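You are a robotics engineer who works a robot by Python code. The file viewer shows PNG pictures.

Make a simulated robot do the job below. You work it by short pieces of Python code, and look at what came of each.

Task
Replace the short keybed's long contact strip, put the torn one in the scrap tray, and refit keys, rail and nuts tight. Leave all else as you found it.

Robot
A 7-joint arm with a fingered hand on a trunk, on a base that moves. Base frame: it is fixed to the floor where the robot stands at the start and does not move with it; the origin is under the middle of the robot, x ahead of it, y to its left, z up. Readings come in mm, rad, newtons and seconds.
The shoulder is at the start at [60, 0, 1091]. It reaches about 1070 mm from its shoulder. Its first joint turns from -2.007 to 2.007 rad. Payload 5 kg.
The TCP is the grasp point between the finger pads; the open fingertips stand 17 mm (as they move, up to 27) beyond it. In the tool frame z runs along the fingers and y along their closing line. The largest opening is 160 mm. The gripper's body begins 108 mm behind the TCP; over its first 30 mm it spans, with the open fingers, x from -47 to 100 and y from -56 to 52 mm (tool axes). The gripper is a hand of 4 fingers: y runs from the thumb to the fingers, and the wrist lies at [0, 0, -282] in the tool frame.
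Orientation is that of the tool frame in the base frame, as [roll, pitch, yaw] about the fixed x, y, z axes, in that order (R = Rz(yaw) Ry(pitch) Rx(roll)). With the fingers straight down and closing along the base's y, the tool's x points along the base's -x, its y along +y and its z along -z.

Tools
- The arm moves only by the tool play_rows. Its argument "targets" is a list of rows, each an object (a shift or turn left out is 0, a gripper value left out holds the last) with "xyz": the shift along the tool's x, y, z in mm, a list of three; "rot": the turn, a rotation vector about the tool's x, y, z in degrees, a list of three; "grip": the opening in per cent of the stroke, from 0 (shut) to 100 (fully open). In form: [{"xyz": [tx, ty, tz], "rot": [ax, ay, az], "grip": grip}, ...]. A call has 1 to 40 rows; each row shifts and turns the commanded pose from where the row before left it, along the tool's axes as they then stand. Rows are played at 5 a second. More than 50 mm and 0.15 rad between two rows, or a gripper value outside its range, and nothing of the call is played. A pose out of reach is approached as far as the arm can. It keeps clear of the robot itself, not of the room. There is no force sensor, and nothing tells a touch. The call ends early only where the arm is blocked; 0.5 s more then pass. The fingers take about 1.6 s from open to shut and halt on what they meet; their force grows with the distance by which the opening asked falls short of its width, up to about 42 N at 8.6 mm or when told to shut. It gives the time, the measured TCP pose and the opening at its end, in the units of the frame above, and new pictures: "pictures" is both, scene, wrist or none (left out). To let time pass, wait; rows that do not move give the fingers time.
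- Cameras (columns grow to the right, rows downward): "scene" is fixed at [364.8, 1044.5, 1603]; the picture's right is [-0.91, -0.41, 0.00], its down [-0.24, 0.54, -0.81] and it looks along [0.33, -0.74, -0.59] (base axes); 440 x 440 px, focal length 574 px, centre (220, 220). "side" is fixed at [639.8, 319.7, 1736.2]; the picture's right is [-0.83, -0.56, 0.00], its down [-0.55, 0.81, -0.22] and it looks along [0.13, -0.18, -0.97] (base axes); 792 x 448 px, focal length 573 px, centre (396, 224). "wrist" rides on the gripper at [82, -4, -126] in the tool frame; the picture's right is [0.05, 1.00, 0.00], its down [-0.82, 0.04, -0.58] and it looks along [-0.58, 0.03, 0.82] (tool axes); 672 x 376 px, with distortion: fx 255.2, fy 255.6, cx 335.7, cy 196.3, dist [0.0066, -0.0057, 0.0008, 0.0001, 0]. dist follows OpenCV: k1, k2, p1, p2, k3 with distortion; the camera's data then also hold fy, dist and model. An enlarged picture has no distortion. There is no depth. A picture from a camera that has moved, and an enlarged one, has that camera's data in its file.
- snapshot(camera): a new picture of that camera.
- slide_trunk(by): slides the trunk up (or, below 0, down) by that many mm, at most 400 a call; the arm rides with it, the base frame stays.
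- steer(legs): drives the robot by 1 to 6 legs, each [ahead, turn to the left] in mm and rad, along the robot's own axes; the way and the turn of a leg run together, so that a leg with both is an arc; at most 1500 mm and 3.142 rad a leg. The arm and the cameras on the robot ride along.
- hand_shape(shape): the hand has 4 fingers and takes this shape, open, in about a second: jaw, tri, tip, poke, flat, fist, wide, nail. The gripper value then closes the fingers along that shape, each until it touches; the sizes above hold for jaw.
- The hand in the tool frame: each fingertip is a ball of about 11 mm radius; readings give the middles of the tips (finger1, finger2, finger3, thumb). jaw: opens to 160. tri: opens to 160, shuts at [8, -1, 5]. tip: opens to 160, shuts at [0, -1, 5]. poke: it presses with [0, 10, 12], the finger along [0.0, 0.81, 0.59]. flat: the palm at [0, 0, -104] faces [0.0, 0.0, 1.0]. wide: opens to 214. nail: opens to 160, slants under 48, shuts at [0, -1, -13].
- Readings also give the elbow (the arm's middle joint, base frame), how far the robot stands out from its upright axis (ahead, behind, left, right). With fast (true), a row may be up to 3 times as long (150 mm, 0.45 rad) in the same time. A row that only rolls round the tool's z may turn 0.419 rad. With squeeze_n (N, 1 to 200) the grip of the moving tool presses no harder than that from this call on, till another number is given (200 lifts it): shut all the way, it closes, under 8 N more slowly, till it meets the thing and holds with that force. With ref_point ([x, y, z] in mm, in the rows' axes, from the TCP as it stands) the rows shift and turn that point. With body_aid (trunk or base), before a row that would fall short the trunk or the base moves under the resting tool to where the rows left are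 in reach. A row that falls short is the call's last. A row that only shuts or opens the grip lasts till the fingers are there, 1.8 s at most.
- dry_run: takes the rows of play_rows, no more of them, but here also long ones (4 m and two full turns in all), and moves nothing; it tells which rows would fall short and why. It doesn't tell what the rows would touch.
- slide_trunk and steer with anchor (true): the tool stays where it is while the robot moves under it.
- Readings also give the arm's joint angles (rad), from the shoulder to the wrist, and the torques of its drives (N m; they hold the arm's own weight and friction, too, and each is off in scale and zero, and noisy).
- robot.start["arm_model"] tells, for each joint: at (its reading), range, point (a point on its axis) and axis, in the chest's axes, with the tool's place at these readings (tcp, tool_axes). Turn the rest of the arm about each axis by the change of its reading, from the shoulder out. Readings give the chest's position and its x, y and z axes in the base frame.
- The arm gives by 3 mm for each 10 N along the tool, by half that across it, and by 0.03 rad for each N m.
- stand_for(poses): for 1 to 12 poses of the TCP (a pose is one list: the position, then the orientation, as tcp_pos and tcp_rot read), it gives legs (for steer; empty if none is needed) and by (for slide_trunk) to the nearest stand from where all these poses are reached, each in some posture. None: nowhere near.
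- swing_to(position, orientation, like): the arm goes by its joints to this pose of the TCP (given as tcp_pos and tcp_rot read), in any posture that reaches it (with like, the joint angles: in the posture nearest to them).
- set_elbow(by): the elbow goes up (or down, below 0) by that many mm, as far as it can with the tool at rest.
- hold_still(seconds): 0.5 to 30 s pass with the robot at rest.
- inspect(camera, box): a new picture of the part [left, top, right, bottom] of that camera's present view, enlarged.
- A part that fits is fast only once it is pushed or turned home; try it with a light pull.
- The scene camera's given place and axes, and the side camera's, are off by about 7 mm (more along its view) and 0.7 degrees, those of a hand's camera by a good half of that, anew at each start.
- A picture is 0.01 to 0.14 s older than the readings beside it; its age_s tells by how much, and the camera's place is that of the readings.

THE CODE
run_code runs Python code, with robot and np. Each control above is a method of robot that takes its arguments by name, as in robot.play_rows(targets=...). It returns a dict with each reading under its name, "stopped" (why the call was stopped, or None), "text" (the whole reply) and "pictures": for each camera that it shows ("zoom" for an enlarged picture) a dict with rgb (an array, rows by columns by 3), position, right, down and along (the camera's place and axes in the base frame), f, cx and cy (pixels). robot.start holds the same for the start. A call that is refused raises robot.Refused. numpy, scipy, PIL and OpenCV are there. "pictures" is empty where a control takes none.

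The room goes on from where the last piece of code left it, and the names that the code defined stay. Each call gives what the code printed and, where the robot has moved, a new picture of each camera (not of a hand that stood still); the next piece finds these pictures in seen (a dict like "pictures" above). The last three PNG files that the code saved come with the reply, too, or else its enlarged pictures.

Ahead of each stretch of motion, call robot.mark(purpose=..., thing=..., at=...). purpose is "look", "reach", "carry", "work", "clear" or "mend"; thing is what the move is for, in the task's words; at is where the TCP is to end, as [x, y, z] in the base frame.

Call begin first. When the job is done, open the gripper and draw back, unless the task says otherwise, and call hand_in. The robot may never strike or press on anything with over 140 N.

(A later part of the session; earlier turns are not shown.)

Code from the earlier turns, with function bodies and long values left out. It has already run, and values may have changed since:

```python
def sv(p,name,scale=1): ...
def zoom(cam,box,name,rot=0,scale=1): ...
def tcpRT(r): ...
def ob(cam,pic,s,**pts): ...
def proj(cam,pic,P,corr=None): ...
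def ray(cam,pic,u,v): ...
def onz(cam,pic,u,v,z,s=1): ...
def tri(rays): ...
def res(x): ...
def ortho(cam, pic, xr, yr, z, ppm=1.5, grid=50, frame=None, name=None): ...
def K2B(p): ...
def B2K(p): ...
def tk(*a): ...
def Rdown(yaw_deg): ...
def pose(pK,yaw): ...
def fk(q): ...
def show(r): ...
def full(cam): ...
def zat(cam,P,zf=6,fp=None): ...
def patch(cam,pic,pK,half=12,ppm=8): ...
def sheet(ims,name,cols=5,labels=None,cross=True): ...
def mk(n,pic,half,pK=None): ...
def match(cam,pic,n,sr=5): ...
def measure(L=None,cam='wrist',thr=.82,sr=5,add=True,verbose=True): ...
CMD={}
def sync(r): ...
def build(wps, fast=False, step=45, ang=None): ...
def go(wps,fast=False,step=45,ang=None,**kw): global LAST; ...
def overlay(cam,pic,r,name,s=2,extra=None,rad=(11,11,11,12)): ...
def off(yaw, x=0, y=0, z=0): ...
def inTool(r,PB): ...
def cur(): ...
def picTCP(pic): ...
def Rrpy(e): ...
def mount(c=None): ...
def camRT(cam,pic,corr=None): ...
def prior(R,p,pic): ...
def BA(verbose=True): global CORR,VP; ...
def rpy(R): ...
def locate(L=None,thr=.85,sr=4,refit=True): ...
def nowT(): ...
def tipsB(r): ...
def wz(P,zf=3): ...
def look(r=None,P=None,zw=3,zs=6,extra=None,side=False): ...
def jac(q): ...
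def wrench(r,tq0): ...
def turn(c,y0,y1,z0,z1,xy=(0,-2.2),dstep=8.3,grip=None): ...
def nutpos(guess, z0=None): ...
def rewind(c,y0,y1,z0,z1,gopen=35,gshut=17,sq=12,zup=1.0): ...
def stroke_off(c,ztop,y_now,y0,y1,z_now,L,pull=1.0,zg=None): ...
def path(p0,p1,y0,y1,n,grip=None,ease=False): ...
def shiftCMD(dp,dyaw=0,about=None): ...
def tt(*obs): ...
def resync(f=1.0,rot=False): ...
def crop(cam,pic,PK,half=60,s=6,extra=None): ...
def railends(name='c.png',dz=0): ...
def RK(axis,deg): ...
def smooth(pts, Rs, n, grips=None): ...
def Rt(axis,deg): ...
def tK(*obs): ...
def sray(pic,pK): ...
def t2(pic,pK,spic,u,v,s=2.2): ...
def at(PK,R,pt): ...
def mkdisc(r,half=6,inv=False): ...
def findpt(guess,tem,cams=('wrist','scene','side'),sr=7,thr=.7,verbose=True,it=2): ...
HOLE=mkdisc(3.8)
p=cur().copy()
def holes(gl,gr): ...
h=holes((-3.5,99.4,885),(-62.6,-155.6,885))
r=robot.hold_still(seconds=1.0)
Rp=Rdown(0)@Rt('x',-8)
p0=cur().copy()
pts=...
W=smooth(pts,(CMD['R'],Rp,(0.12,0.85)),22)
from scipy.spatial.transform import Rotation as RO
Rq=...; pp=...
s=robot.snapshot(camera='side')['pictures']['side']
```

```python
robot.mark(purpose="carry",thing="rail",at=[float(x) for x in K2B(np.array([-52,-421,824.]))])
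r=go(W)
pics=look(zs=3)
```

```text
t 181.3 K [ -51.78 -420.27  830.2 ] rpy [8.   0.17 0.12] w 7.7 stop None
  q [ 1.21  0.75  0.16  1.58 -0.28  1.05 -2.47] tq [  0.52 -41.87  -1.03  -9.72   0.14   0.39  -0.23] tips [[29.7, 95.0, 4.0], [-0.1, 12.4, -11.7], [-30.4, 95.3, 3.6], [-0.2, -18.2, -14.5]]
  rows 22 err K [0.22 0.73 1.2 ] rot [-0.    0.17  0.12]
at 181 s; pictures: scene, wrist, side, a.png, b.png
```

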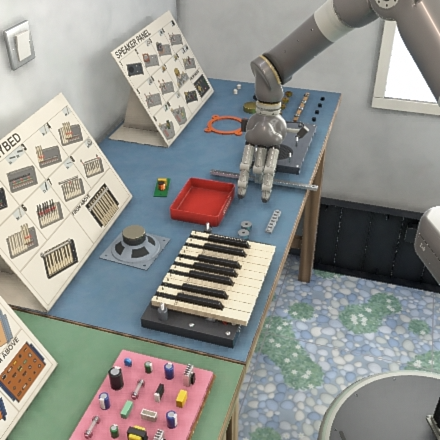

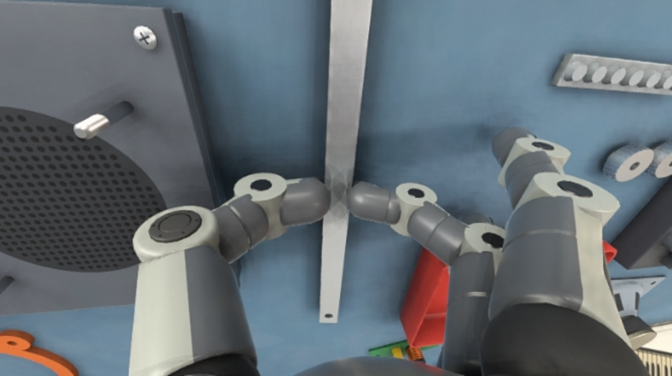

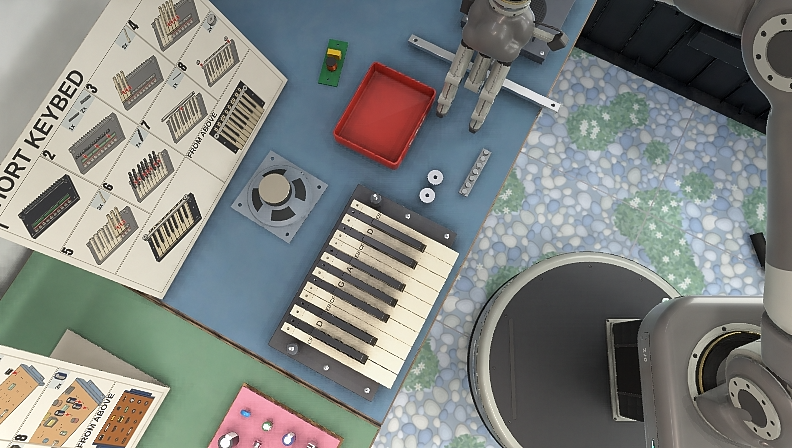

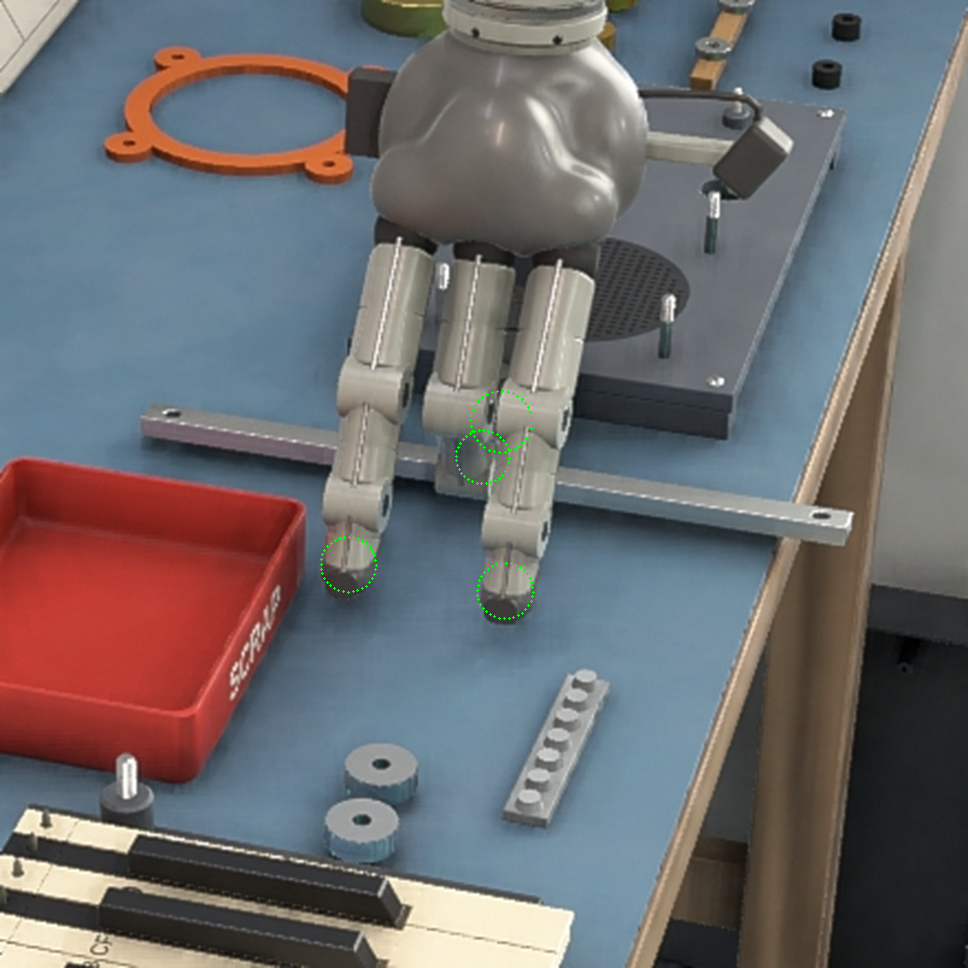

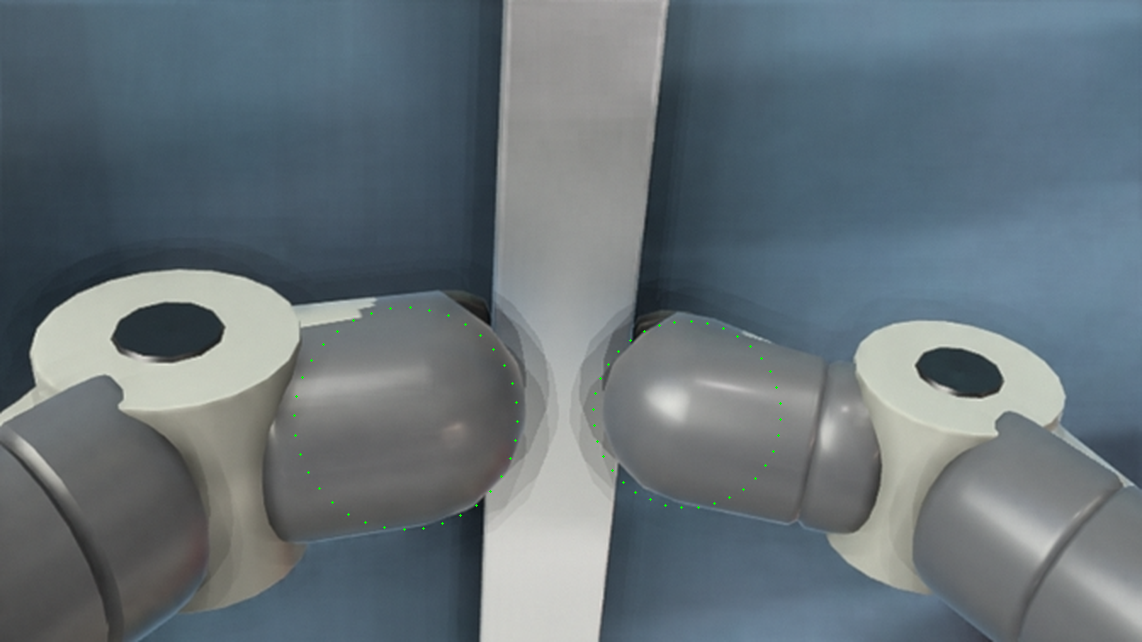

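```python
r=go([(np.array([-52,-417.5,825.5]),None,0,1),(np.array([-52,-416.5,823.0]),None,0,1),(None,None,0,1)])
robot.mark(purpose="clear",thing="rail",at=[float(x) for x in K2B(np.array([-52,-414,870.]))])
r=go([(None,None,22,1),(None,None,22,1)])
pics=look(zs=3)
```

```text
t 182.1 K [ -51.13 -417.23  824.5 ] rpy [8.   0.11 0.06] w 7.6 stop None
  q [ 1.2   0.76  0.16  1.59 -0.27  1.03 -2.45] tq [ -0.16 -40.35  -1.17  -8.93   0.2    0.53  -0.28] tips [[29.7, 95.0, 4.0], [-1.0, 14.2, -11.5], [-30.4, 95.3, 3.6], [-0.2, -18.2, -14.5]]
  rows 3 err K [ 0.87 -0.73  1.5 ] rot [-0.    0.11  0.06]
t 183.8 K [ -51.61 -416.97  822.9 ] rpy [8.11 0.11 0.06] w 22.2 stop None
  q [ 1.2   0.76  0.16  1.59 -0.27  1.03 -2.45] tq [  0.59 -40.89  -1.2   -9.35   0.08   0.43  -0.22] tips [[30.0, 124.7, -15.0], [0.4, 21.5, -11.3], [-29.9, 121.9, -12.3], [-0.2, -23.9, -15.2]]
  rows 2 err K [ 0.39 -0.47 -0.1 ] rot [0.11 0.11 0.06]
at 184 s; pictures: scene, wrist, side, a.png, b.png
```

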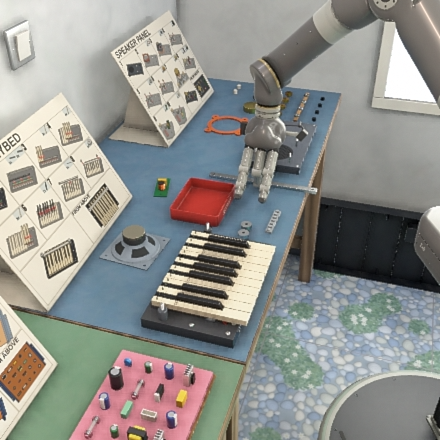

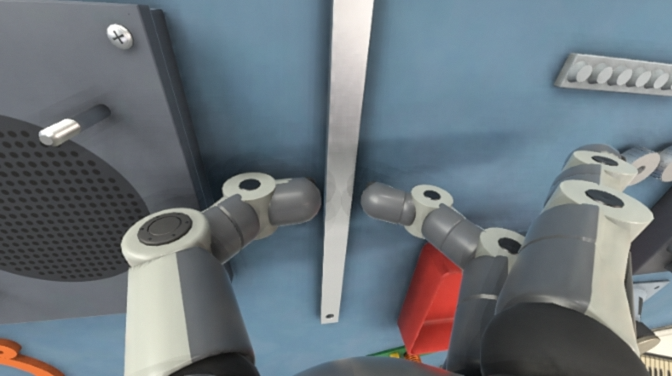

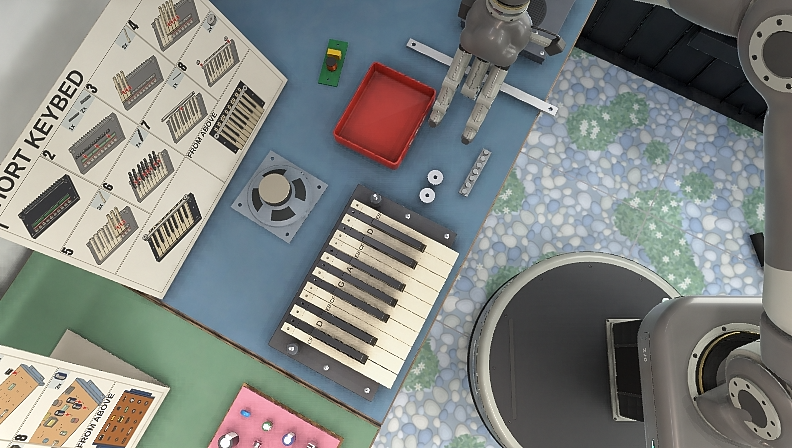

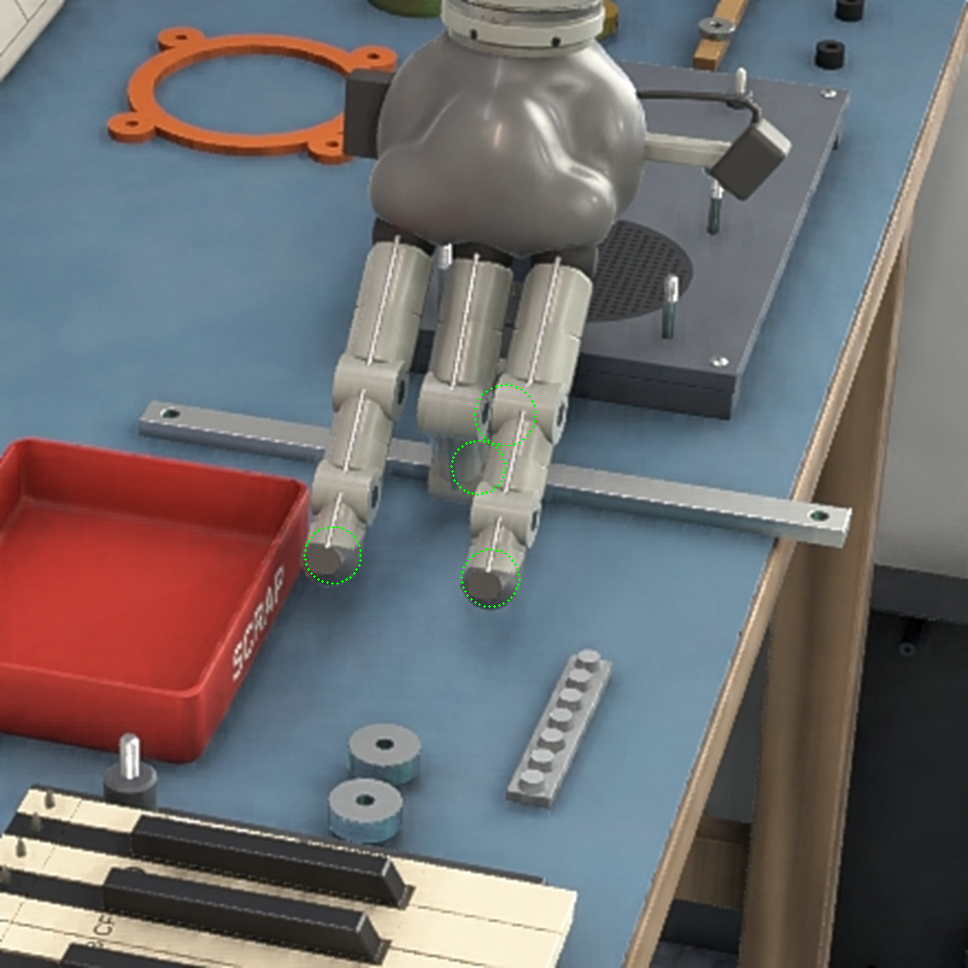

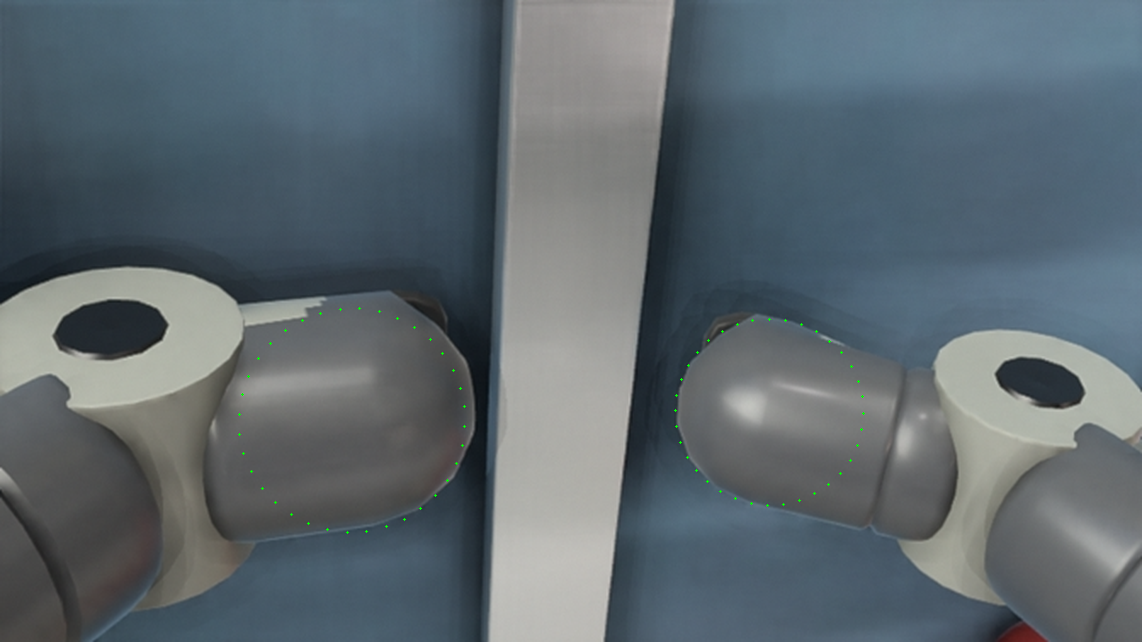

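```python
zoom('side',[270,180,470,410],'a.png',0,1.5)
zoom('side',[60,90,270,290],'b.png',0,1.6)
zoom('scene',[0,140,135,310],'c.png',0,2.2)
```

```text
at 184 s; pictures: a.png, b.png, c.png
```

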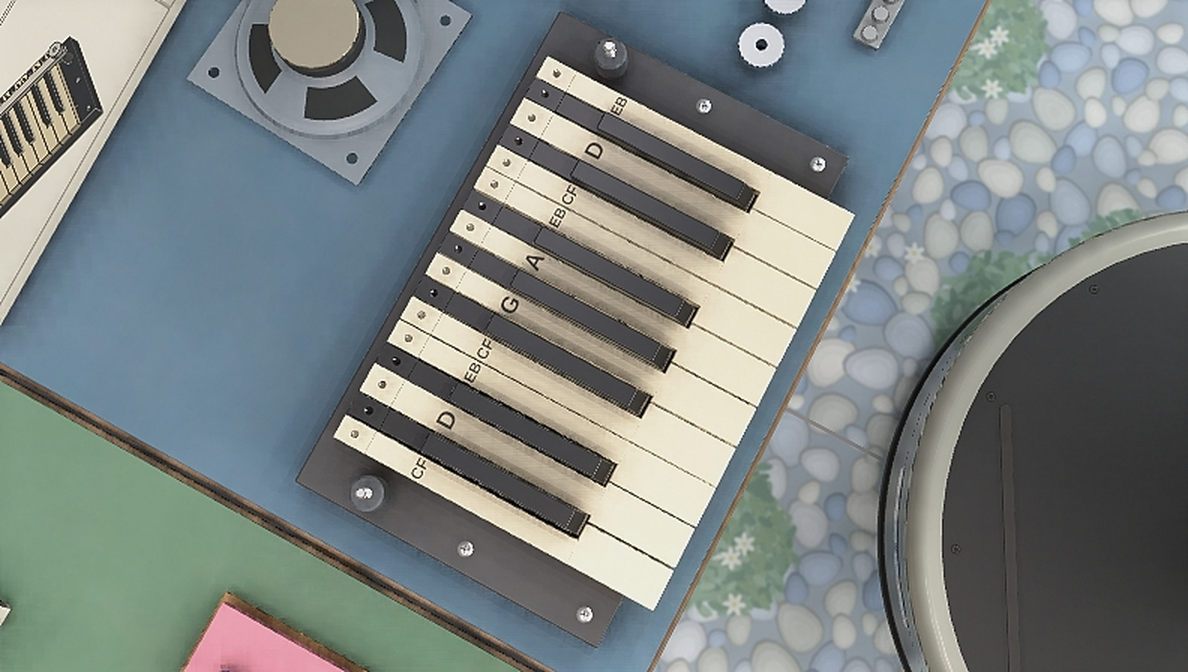

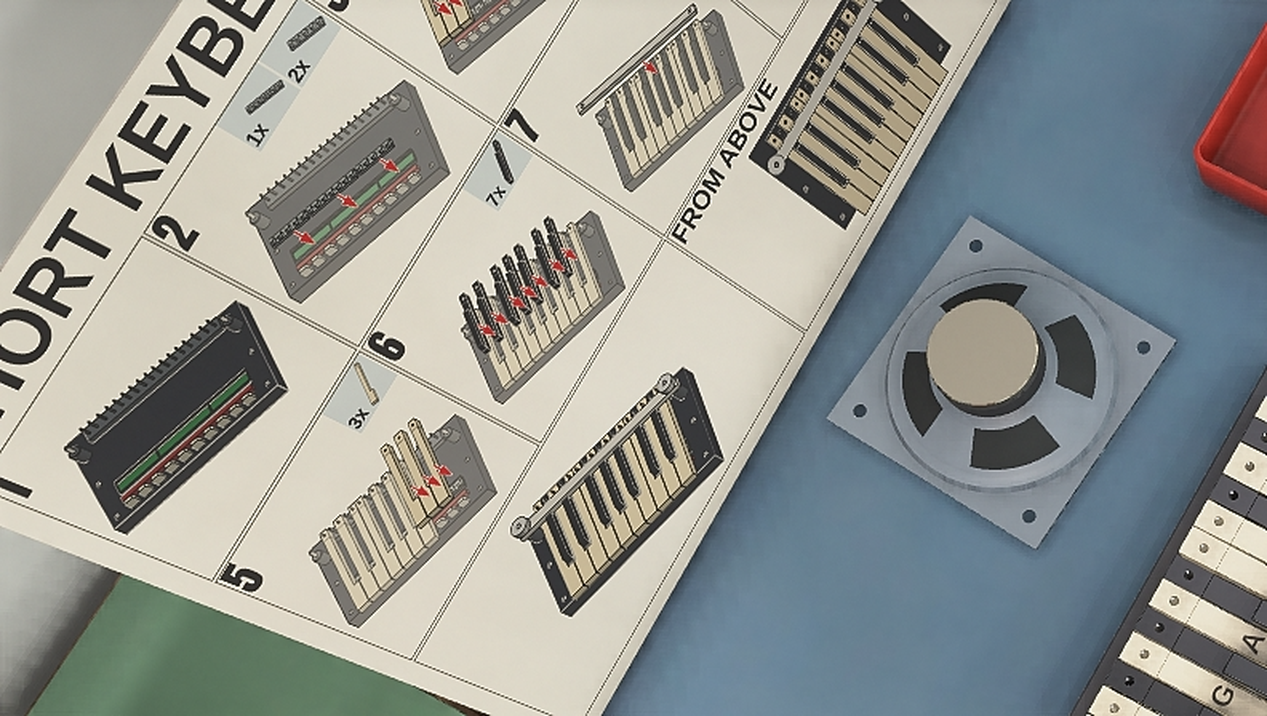

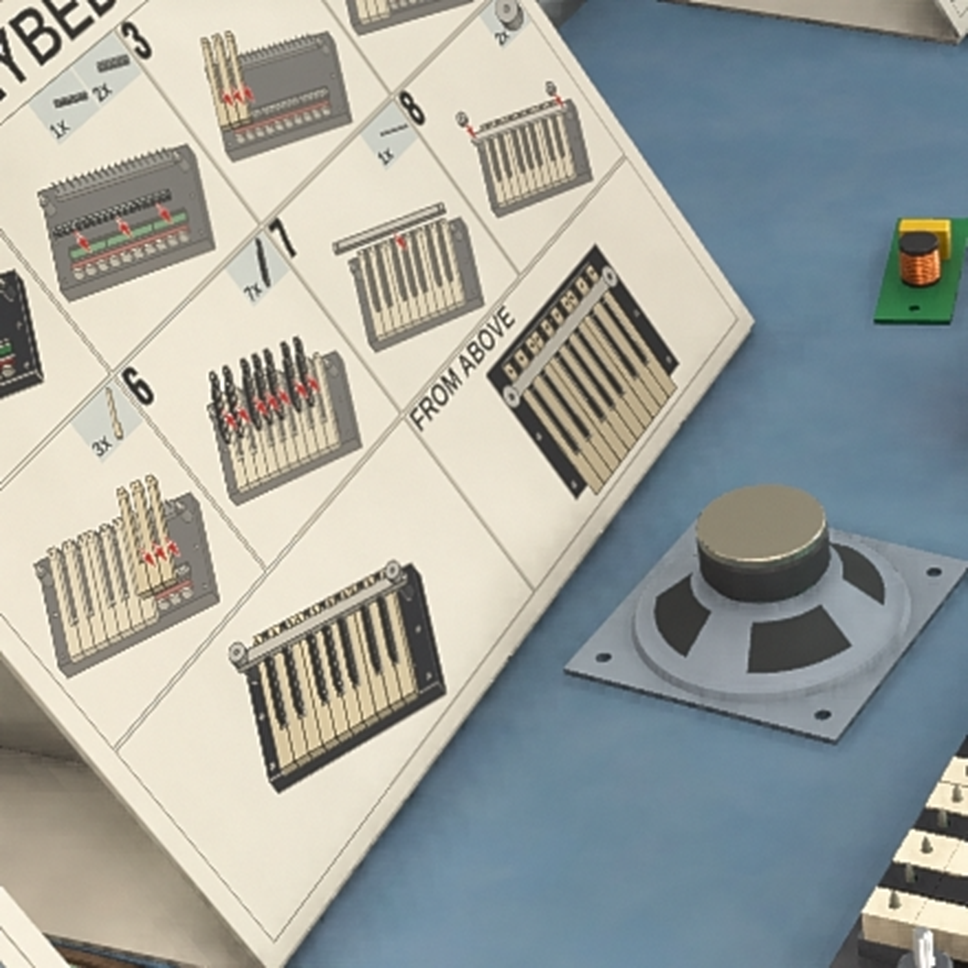

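```python
zoom('side',[105,105,175,165],'a.png',0,1.6)
zoom('side',[62,130,135,185],'b.png',0,1.6)
zoom('scene',[165,240,245,320],'c.png',0,2.2)
```

```text
at 184 s; pictures: a.png, b.png, c.png
```

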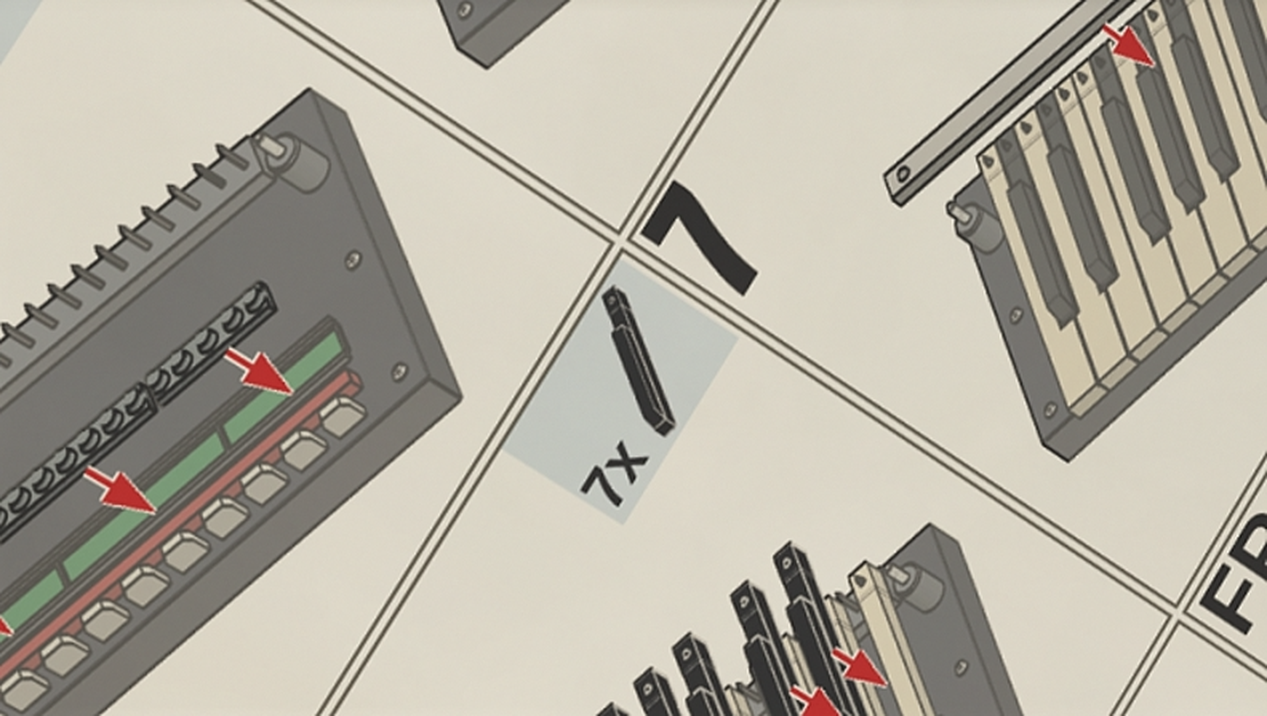

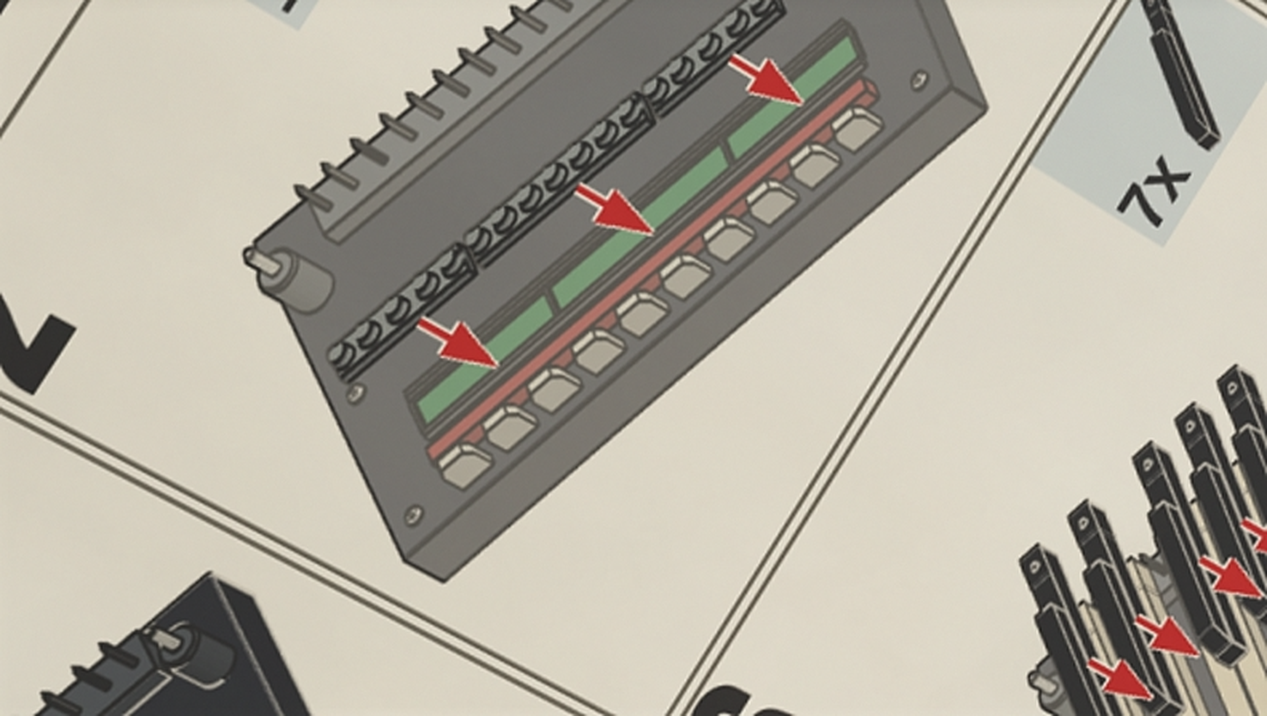

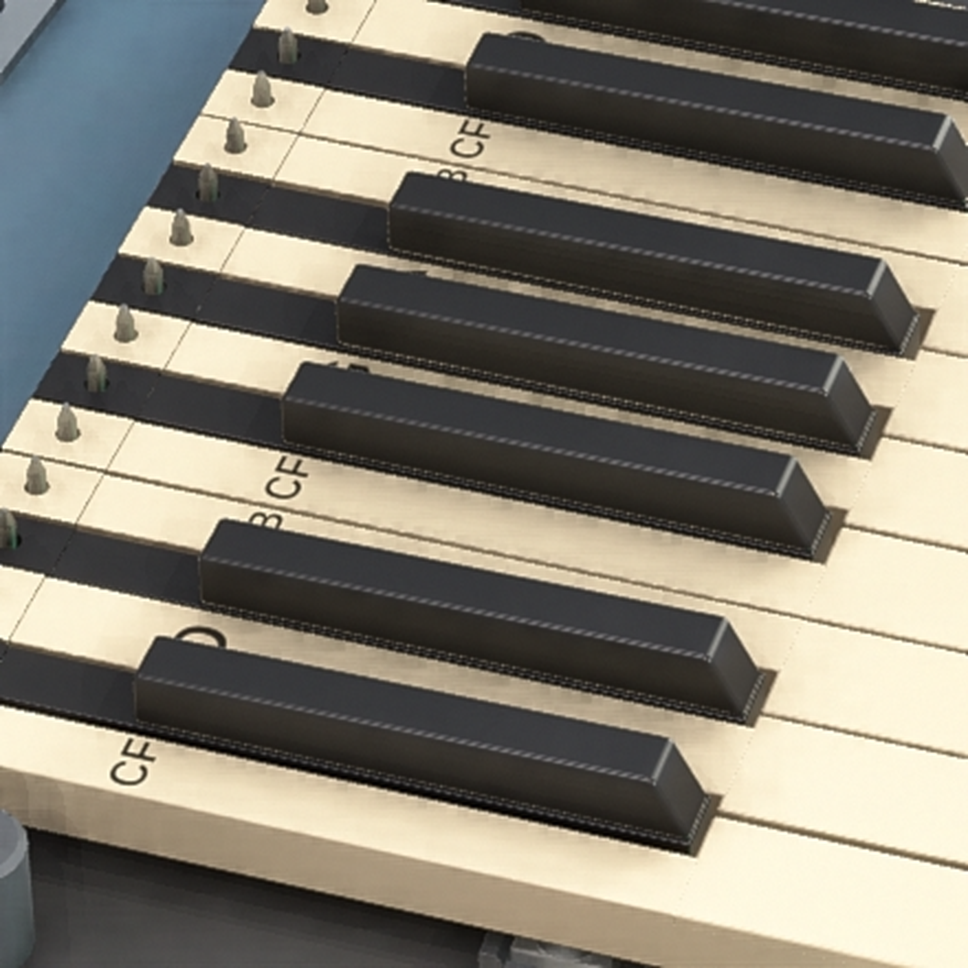

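```python
s=robot.snapshot(camera='side')['pictures']['side']
ortho('side',s,(-200,280),(-500,330),821,ppm=1.5,grid=50,frame=K2B,name='a.png')
s2=robot.snapshot(camera='scene')['pictures']['scene']
ortho('scene',s2,(-200,280),(-100,480),821,ppm=1.5,grid=50,frame=K2B,name='b.png')
zoom('wrist',[280,165,400,232],'c.png',0,1.8)
```

```text
at 184 s; pictures: a.png, b.png, c.png
```

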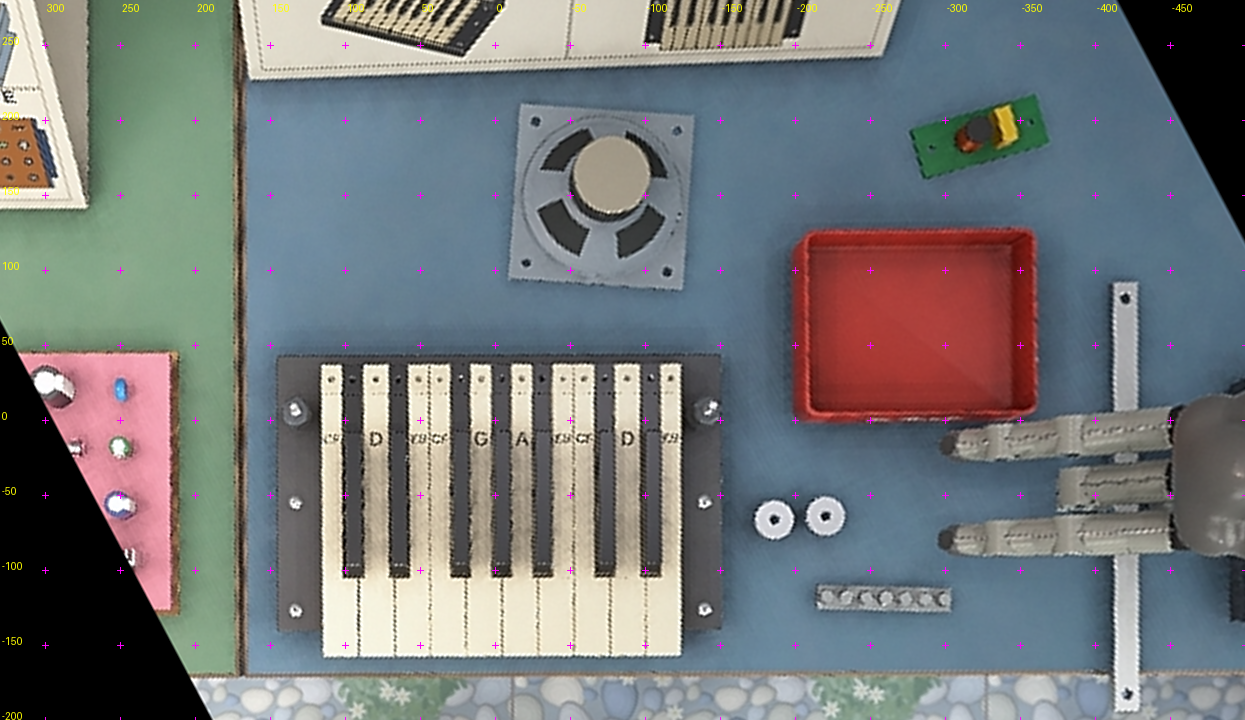

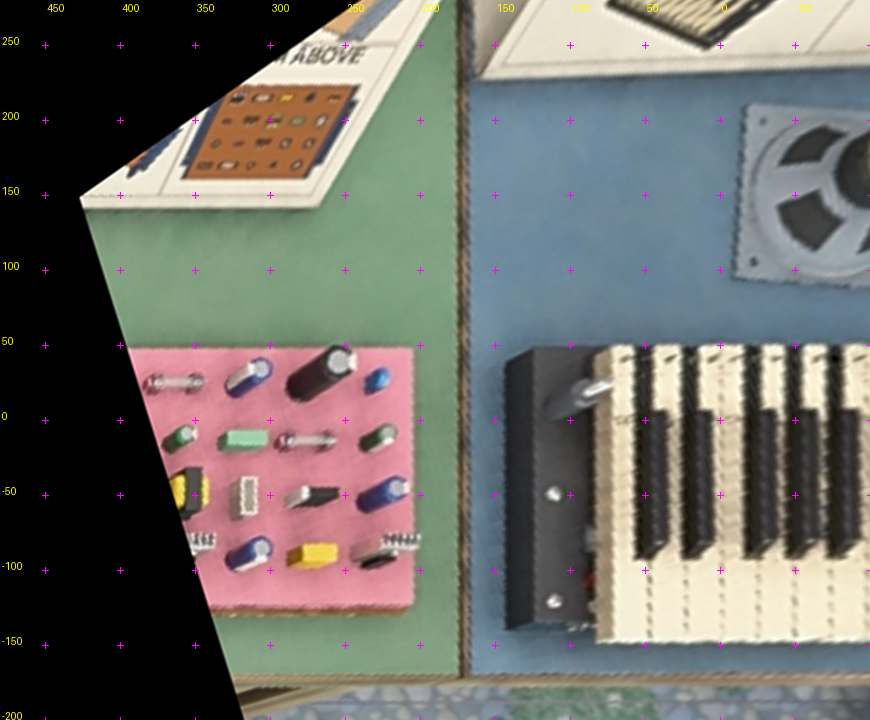

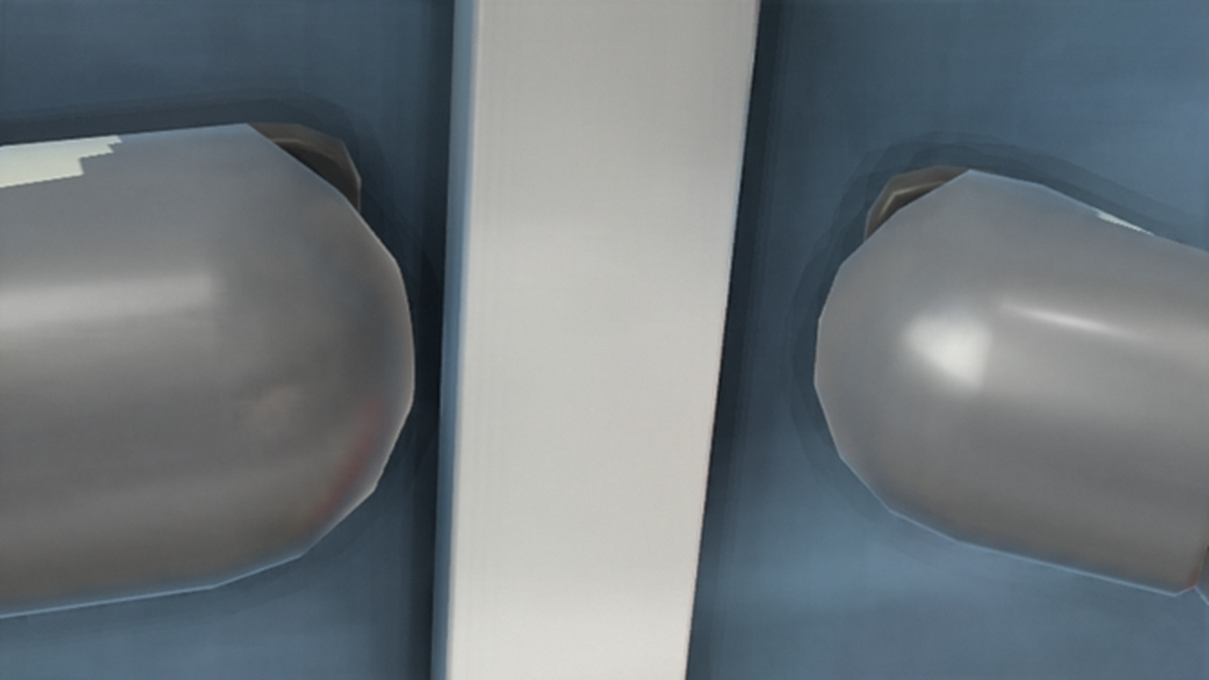

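```python
z=zat('side',K2B(np.array([-40,0,874.])),5)
ortho('side',z,(-115,35),(-75,75),874.2,ppm=7,grid=10,frame=K2B,name='a.png')
```

```text
at 184 s; pictures: a.png
```

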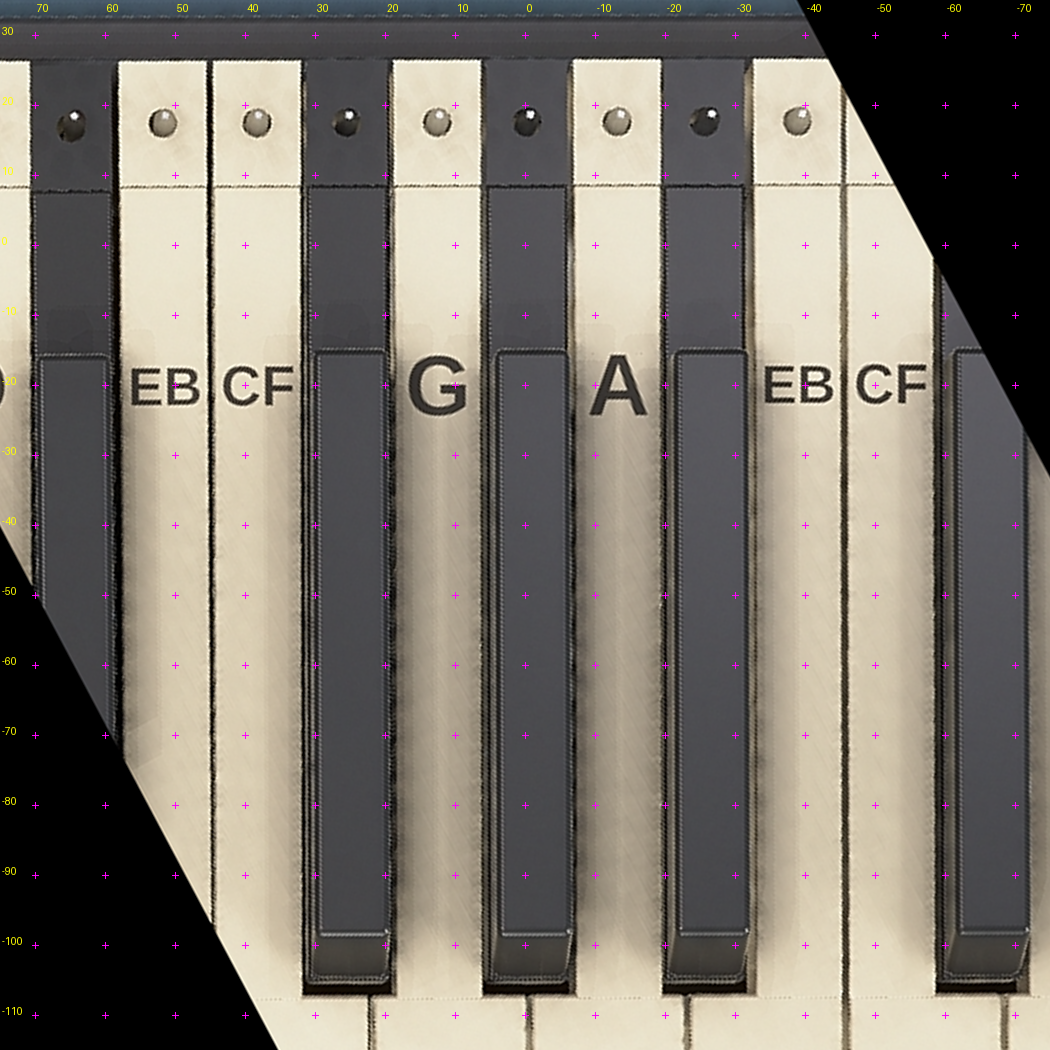

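```python
resync()
p0=cur().copy()
tgt=np.array([-45.5,25.3,884.])
robot.mark(purpose="reach",thing="black key F#",at=[float(x) for x in K2B(np.array([-45.5,25.3,871.]))])
pts=[p0,p0+[0,2,22],np.array([-52,-385,885]),np.array([-50,-200,912]),np.array([-46,-10,906]),np.array([-45.5,22,896]),tgt]
W=smooth(pts,(CMD['R'],Rdown(0),(0.1,0.5)),19,grips=([0,0.3,0.6,1],[22,22,9,9]))
for w in W: print(np.round(w[0],1),w[2])
r=go(W)
pics=look()
```

```text
[ -52.1 -415.9  832.8] 22.0
[ -52.1 -411.8  846.7] 22.0
[ -52.1 -401.6  863.1] 22.0
[ -52.  -385.8  880.2] 22.0
[ -51.7 -360.9  888.5] 22.0
[ -51.4 -330.7  892.9] 21.315789473684212
[ -51.1 -298.1  897.7] 19.035087719298247
[ -50.7 -264.   902.7] 16.75438596491228
[ -50.3 -228.9  907.8] 14.473684210526315
[ -49.8 -193.4  911.4] 12.192982456140351
[ -49.1 -158.   910.7] 9.912280701754383
[ -48.4 -123.5  909.6] 9.0
[-47.7 -90.7 908.5] 9.0
[-47.1 -60.1 907.6] 9.0
[-46.5 -32.5 906.7] 9.0
[-46.   -8.7 904.4] 9.0
[-45.7   9.8 898.9] 9.0
[-45.5  20.5 890.9] 9.0
[-45.5  25.3 884. ] 9.0
t 188.1 K [-45.65  25.7  884.4 ] rpy [-0.09  0.23 -0.11] w 8.9 stop None
  q [ 0.41  0.49  0.24  1.87 -0.41  0.93 -1.42] tq [  1.06 -33.34  -1.02  -9.49   0.06   0.07  -0.32] tips [[30.2, 123.1, -13.8], [0.4, 14.8, -12.2], [-29.7, 125.4, -14.7], [-0.1, -17.4, -13.7]]
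  rows 19 err K [-0.15  0.4   0.4 ] rot [-0.09  0.23 -0.11]
at 188 s; pictures: scene, wrist, side, a.png, b.png
```

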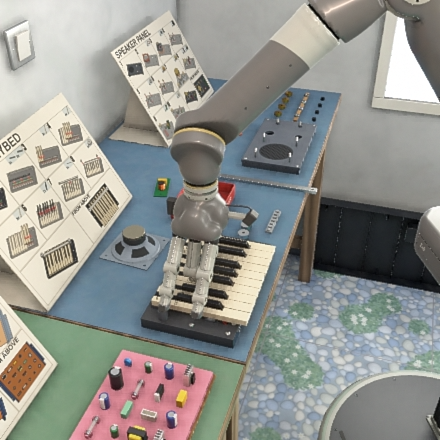

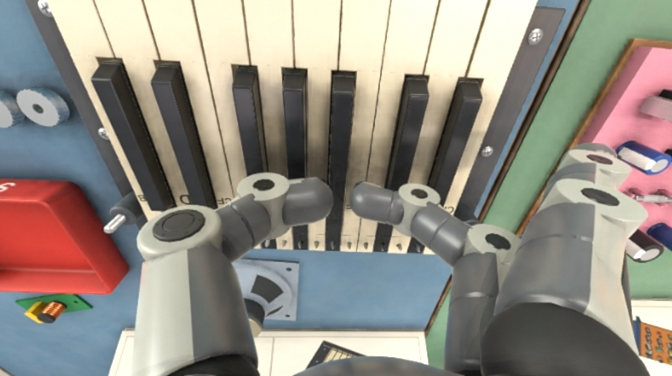

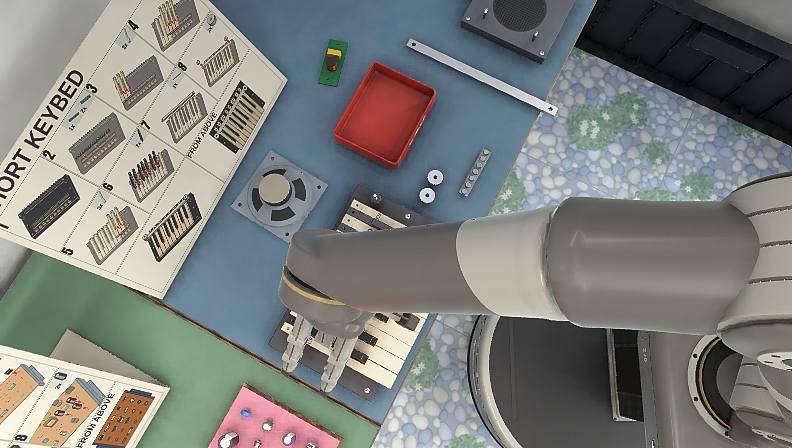

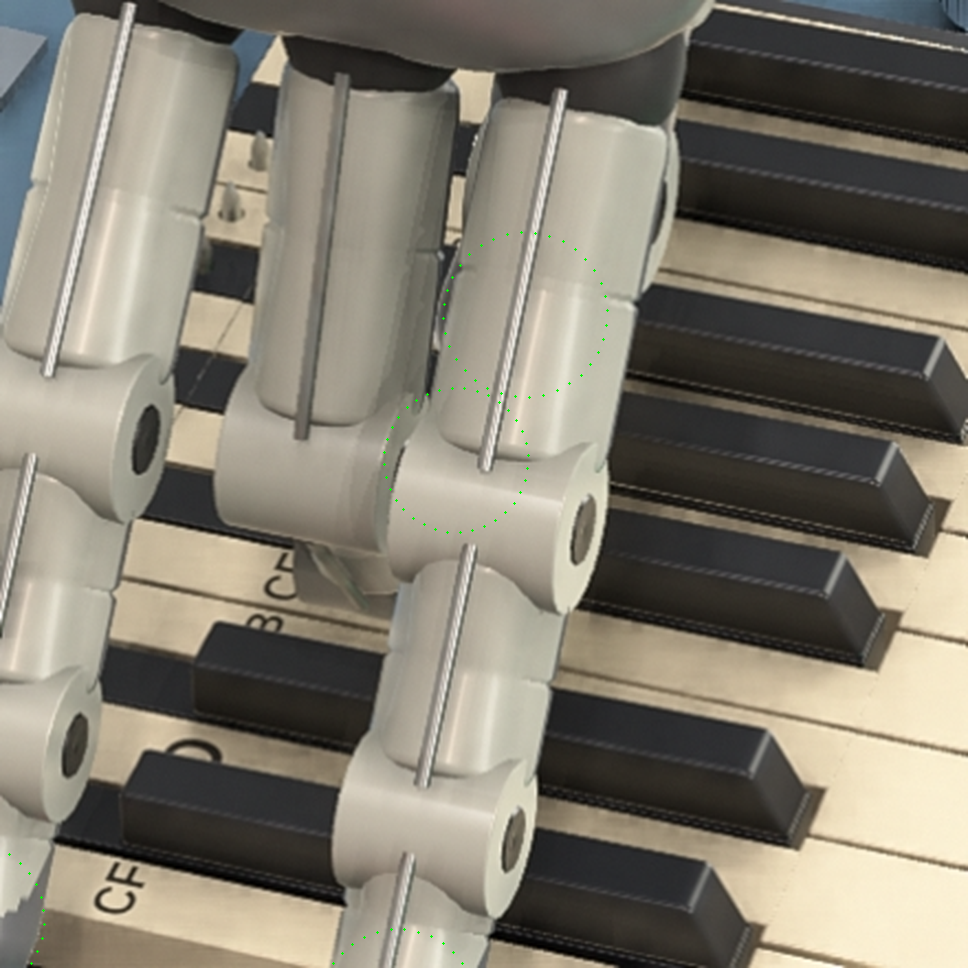

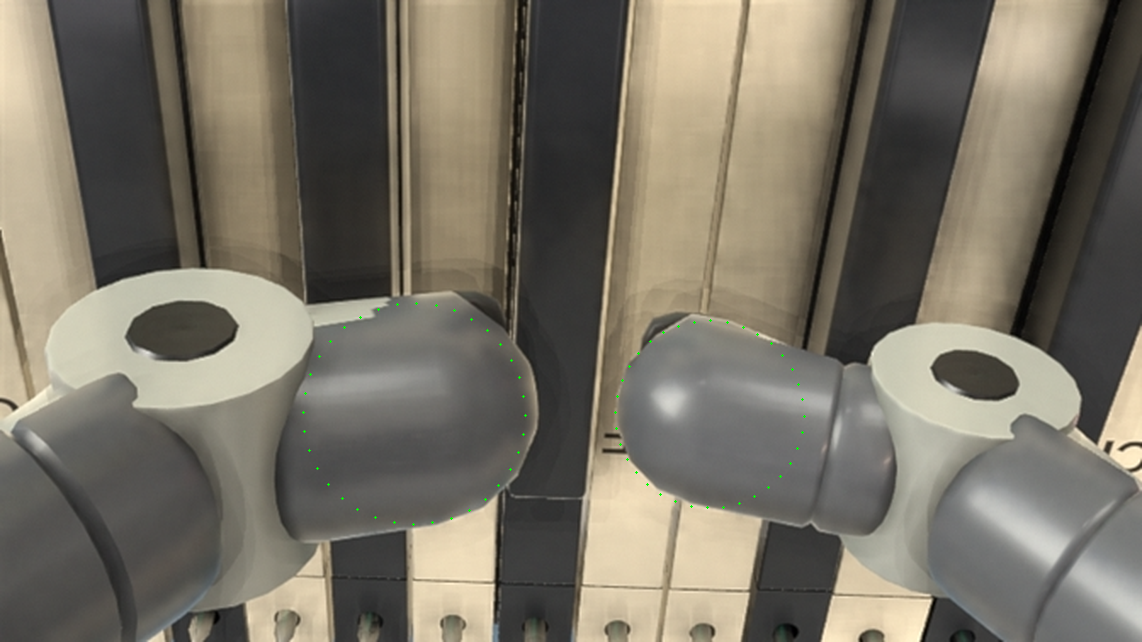

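```python
r=go([(np.array([-45.5,24.5,875.]),None,None,1),(np.array([-45.5,24.5,869.6]),None,None,2)])
pics=look(zw=4)
```

```text
t 189.2 K [-45.33  24.05 871.8 ] rpy [-0.21  0.11 -0.11] w 9.4 stop None
  q [ 0.41  0.52  0.23  1.88 -0.41  0.9  -1.4 ] tq [ -0.05 -30.04  -1.5   -8.16  -0.03   0.04  -0.21] tips [[30.2, 123.1, -13.8], [0.4, 14.8, -12.2], [-29.7, 125.4, -14.7], [-0.3, -16.3, -14.6]]
  rows 3 err K [ 0.17 -0.45  2.2 ] rot [-0.21  0.11 -0.11]
at 189 s; pictures: scene, wrist, side, a.png, b.png
```

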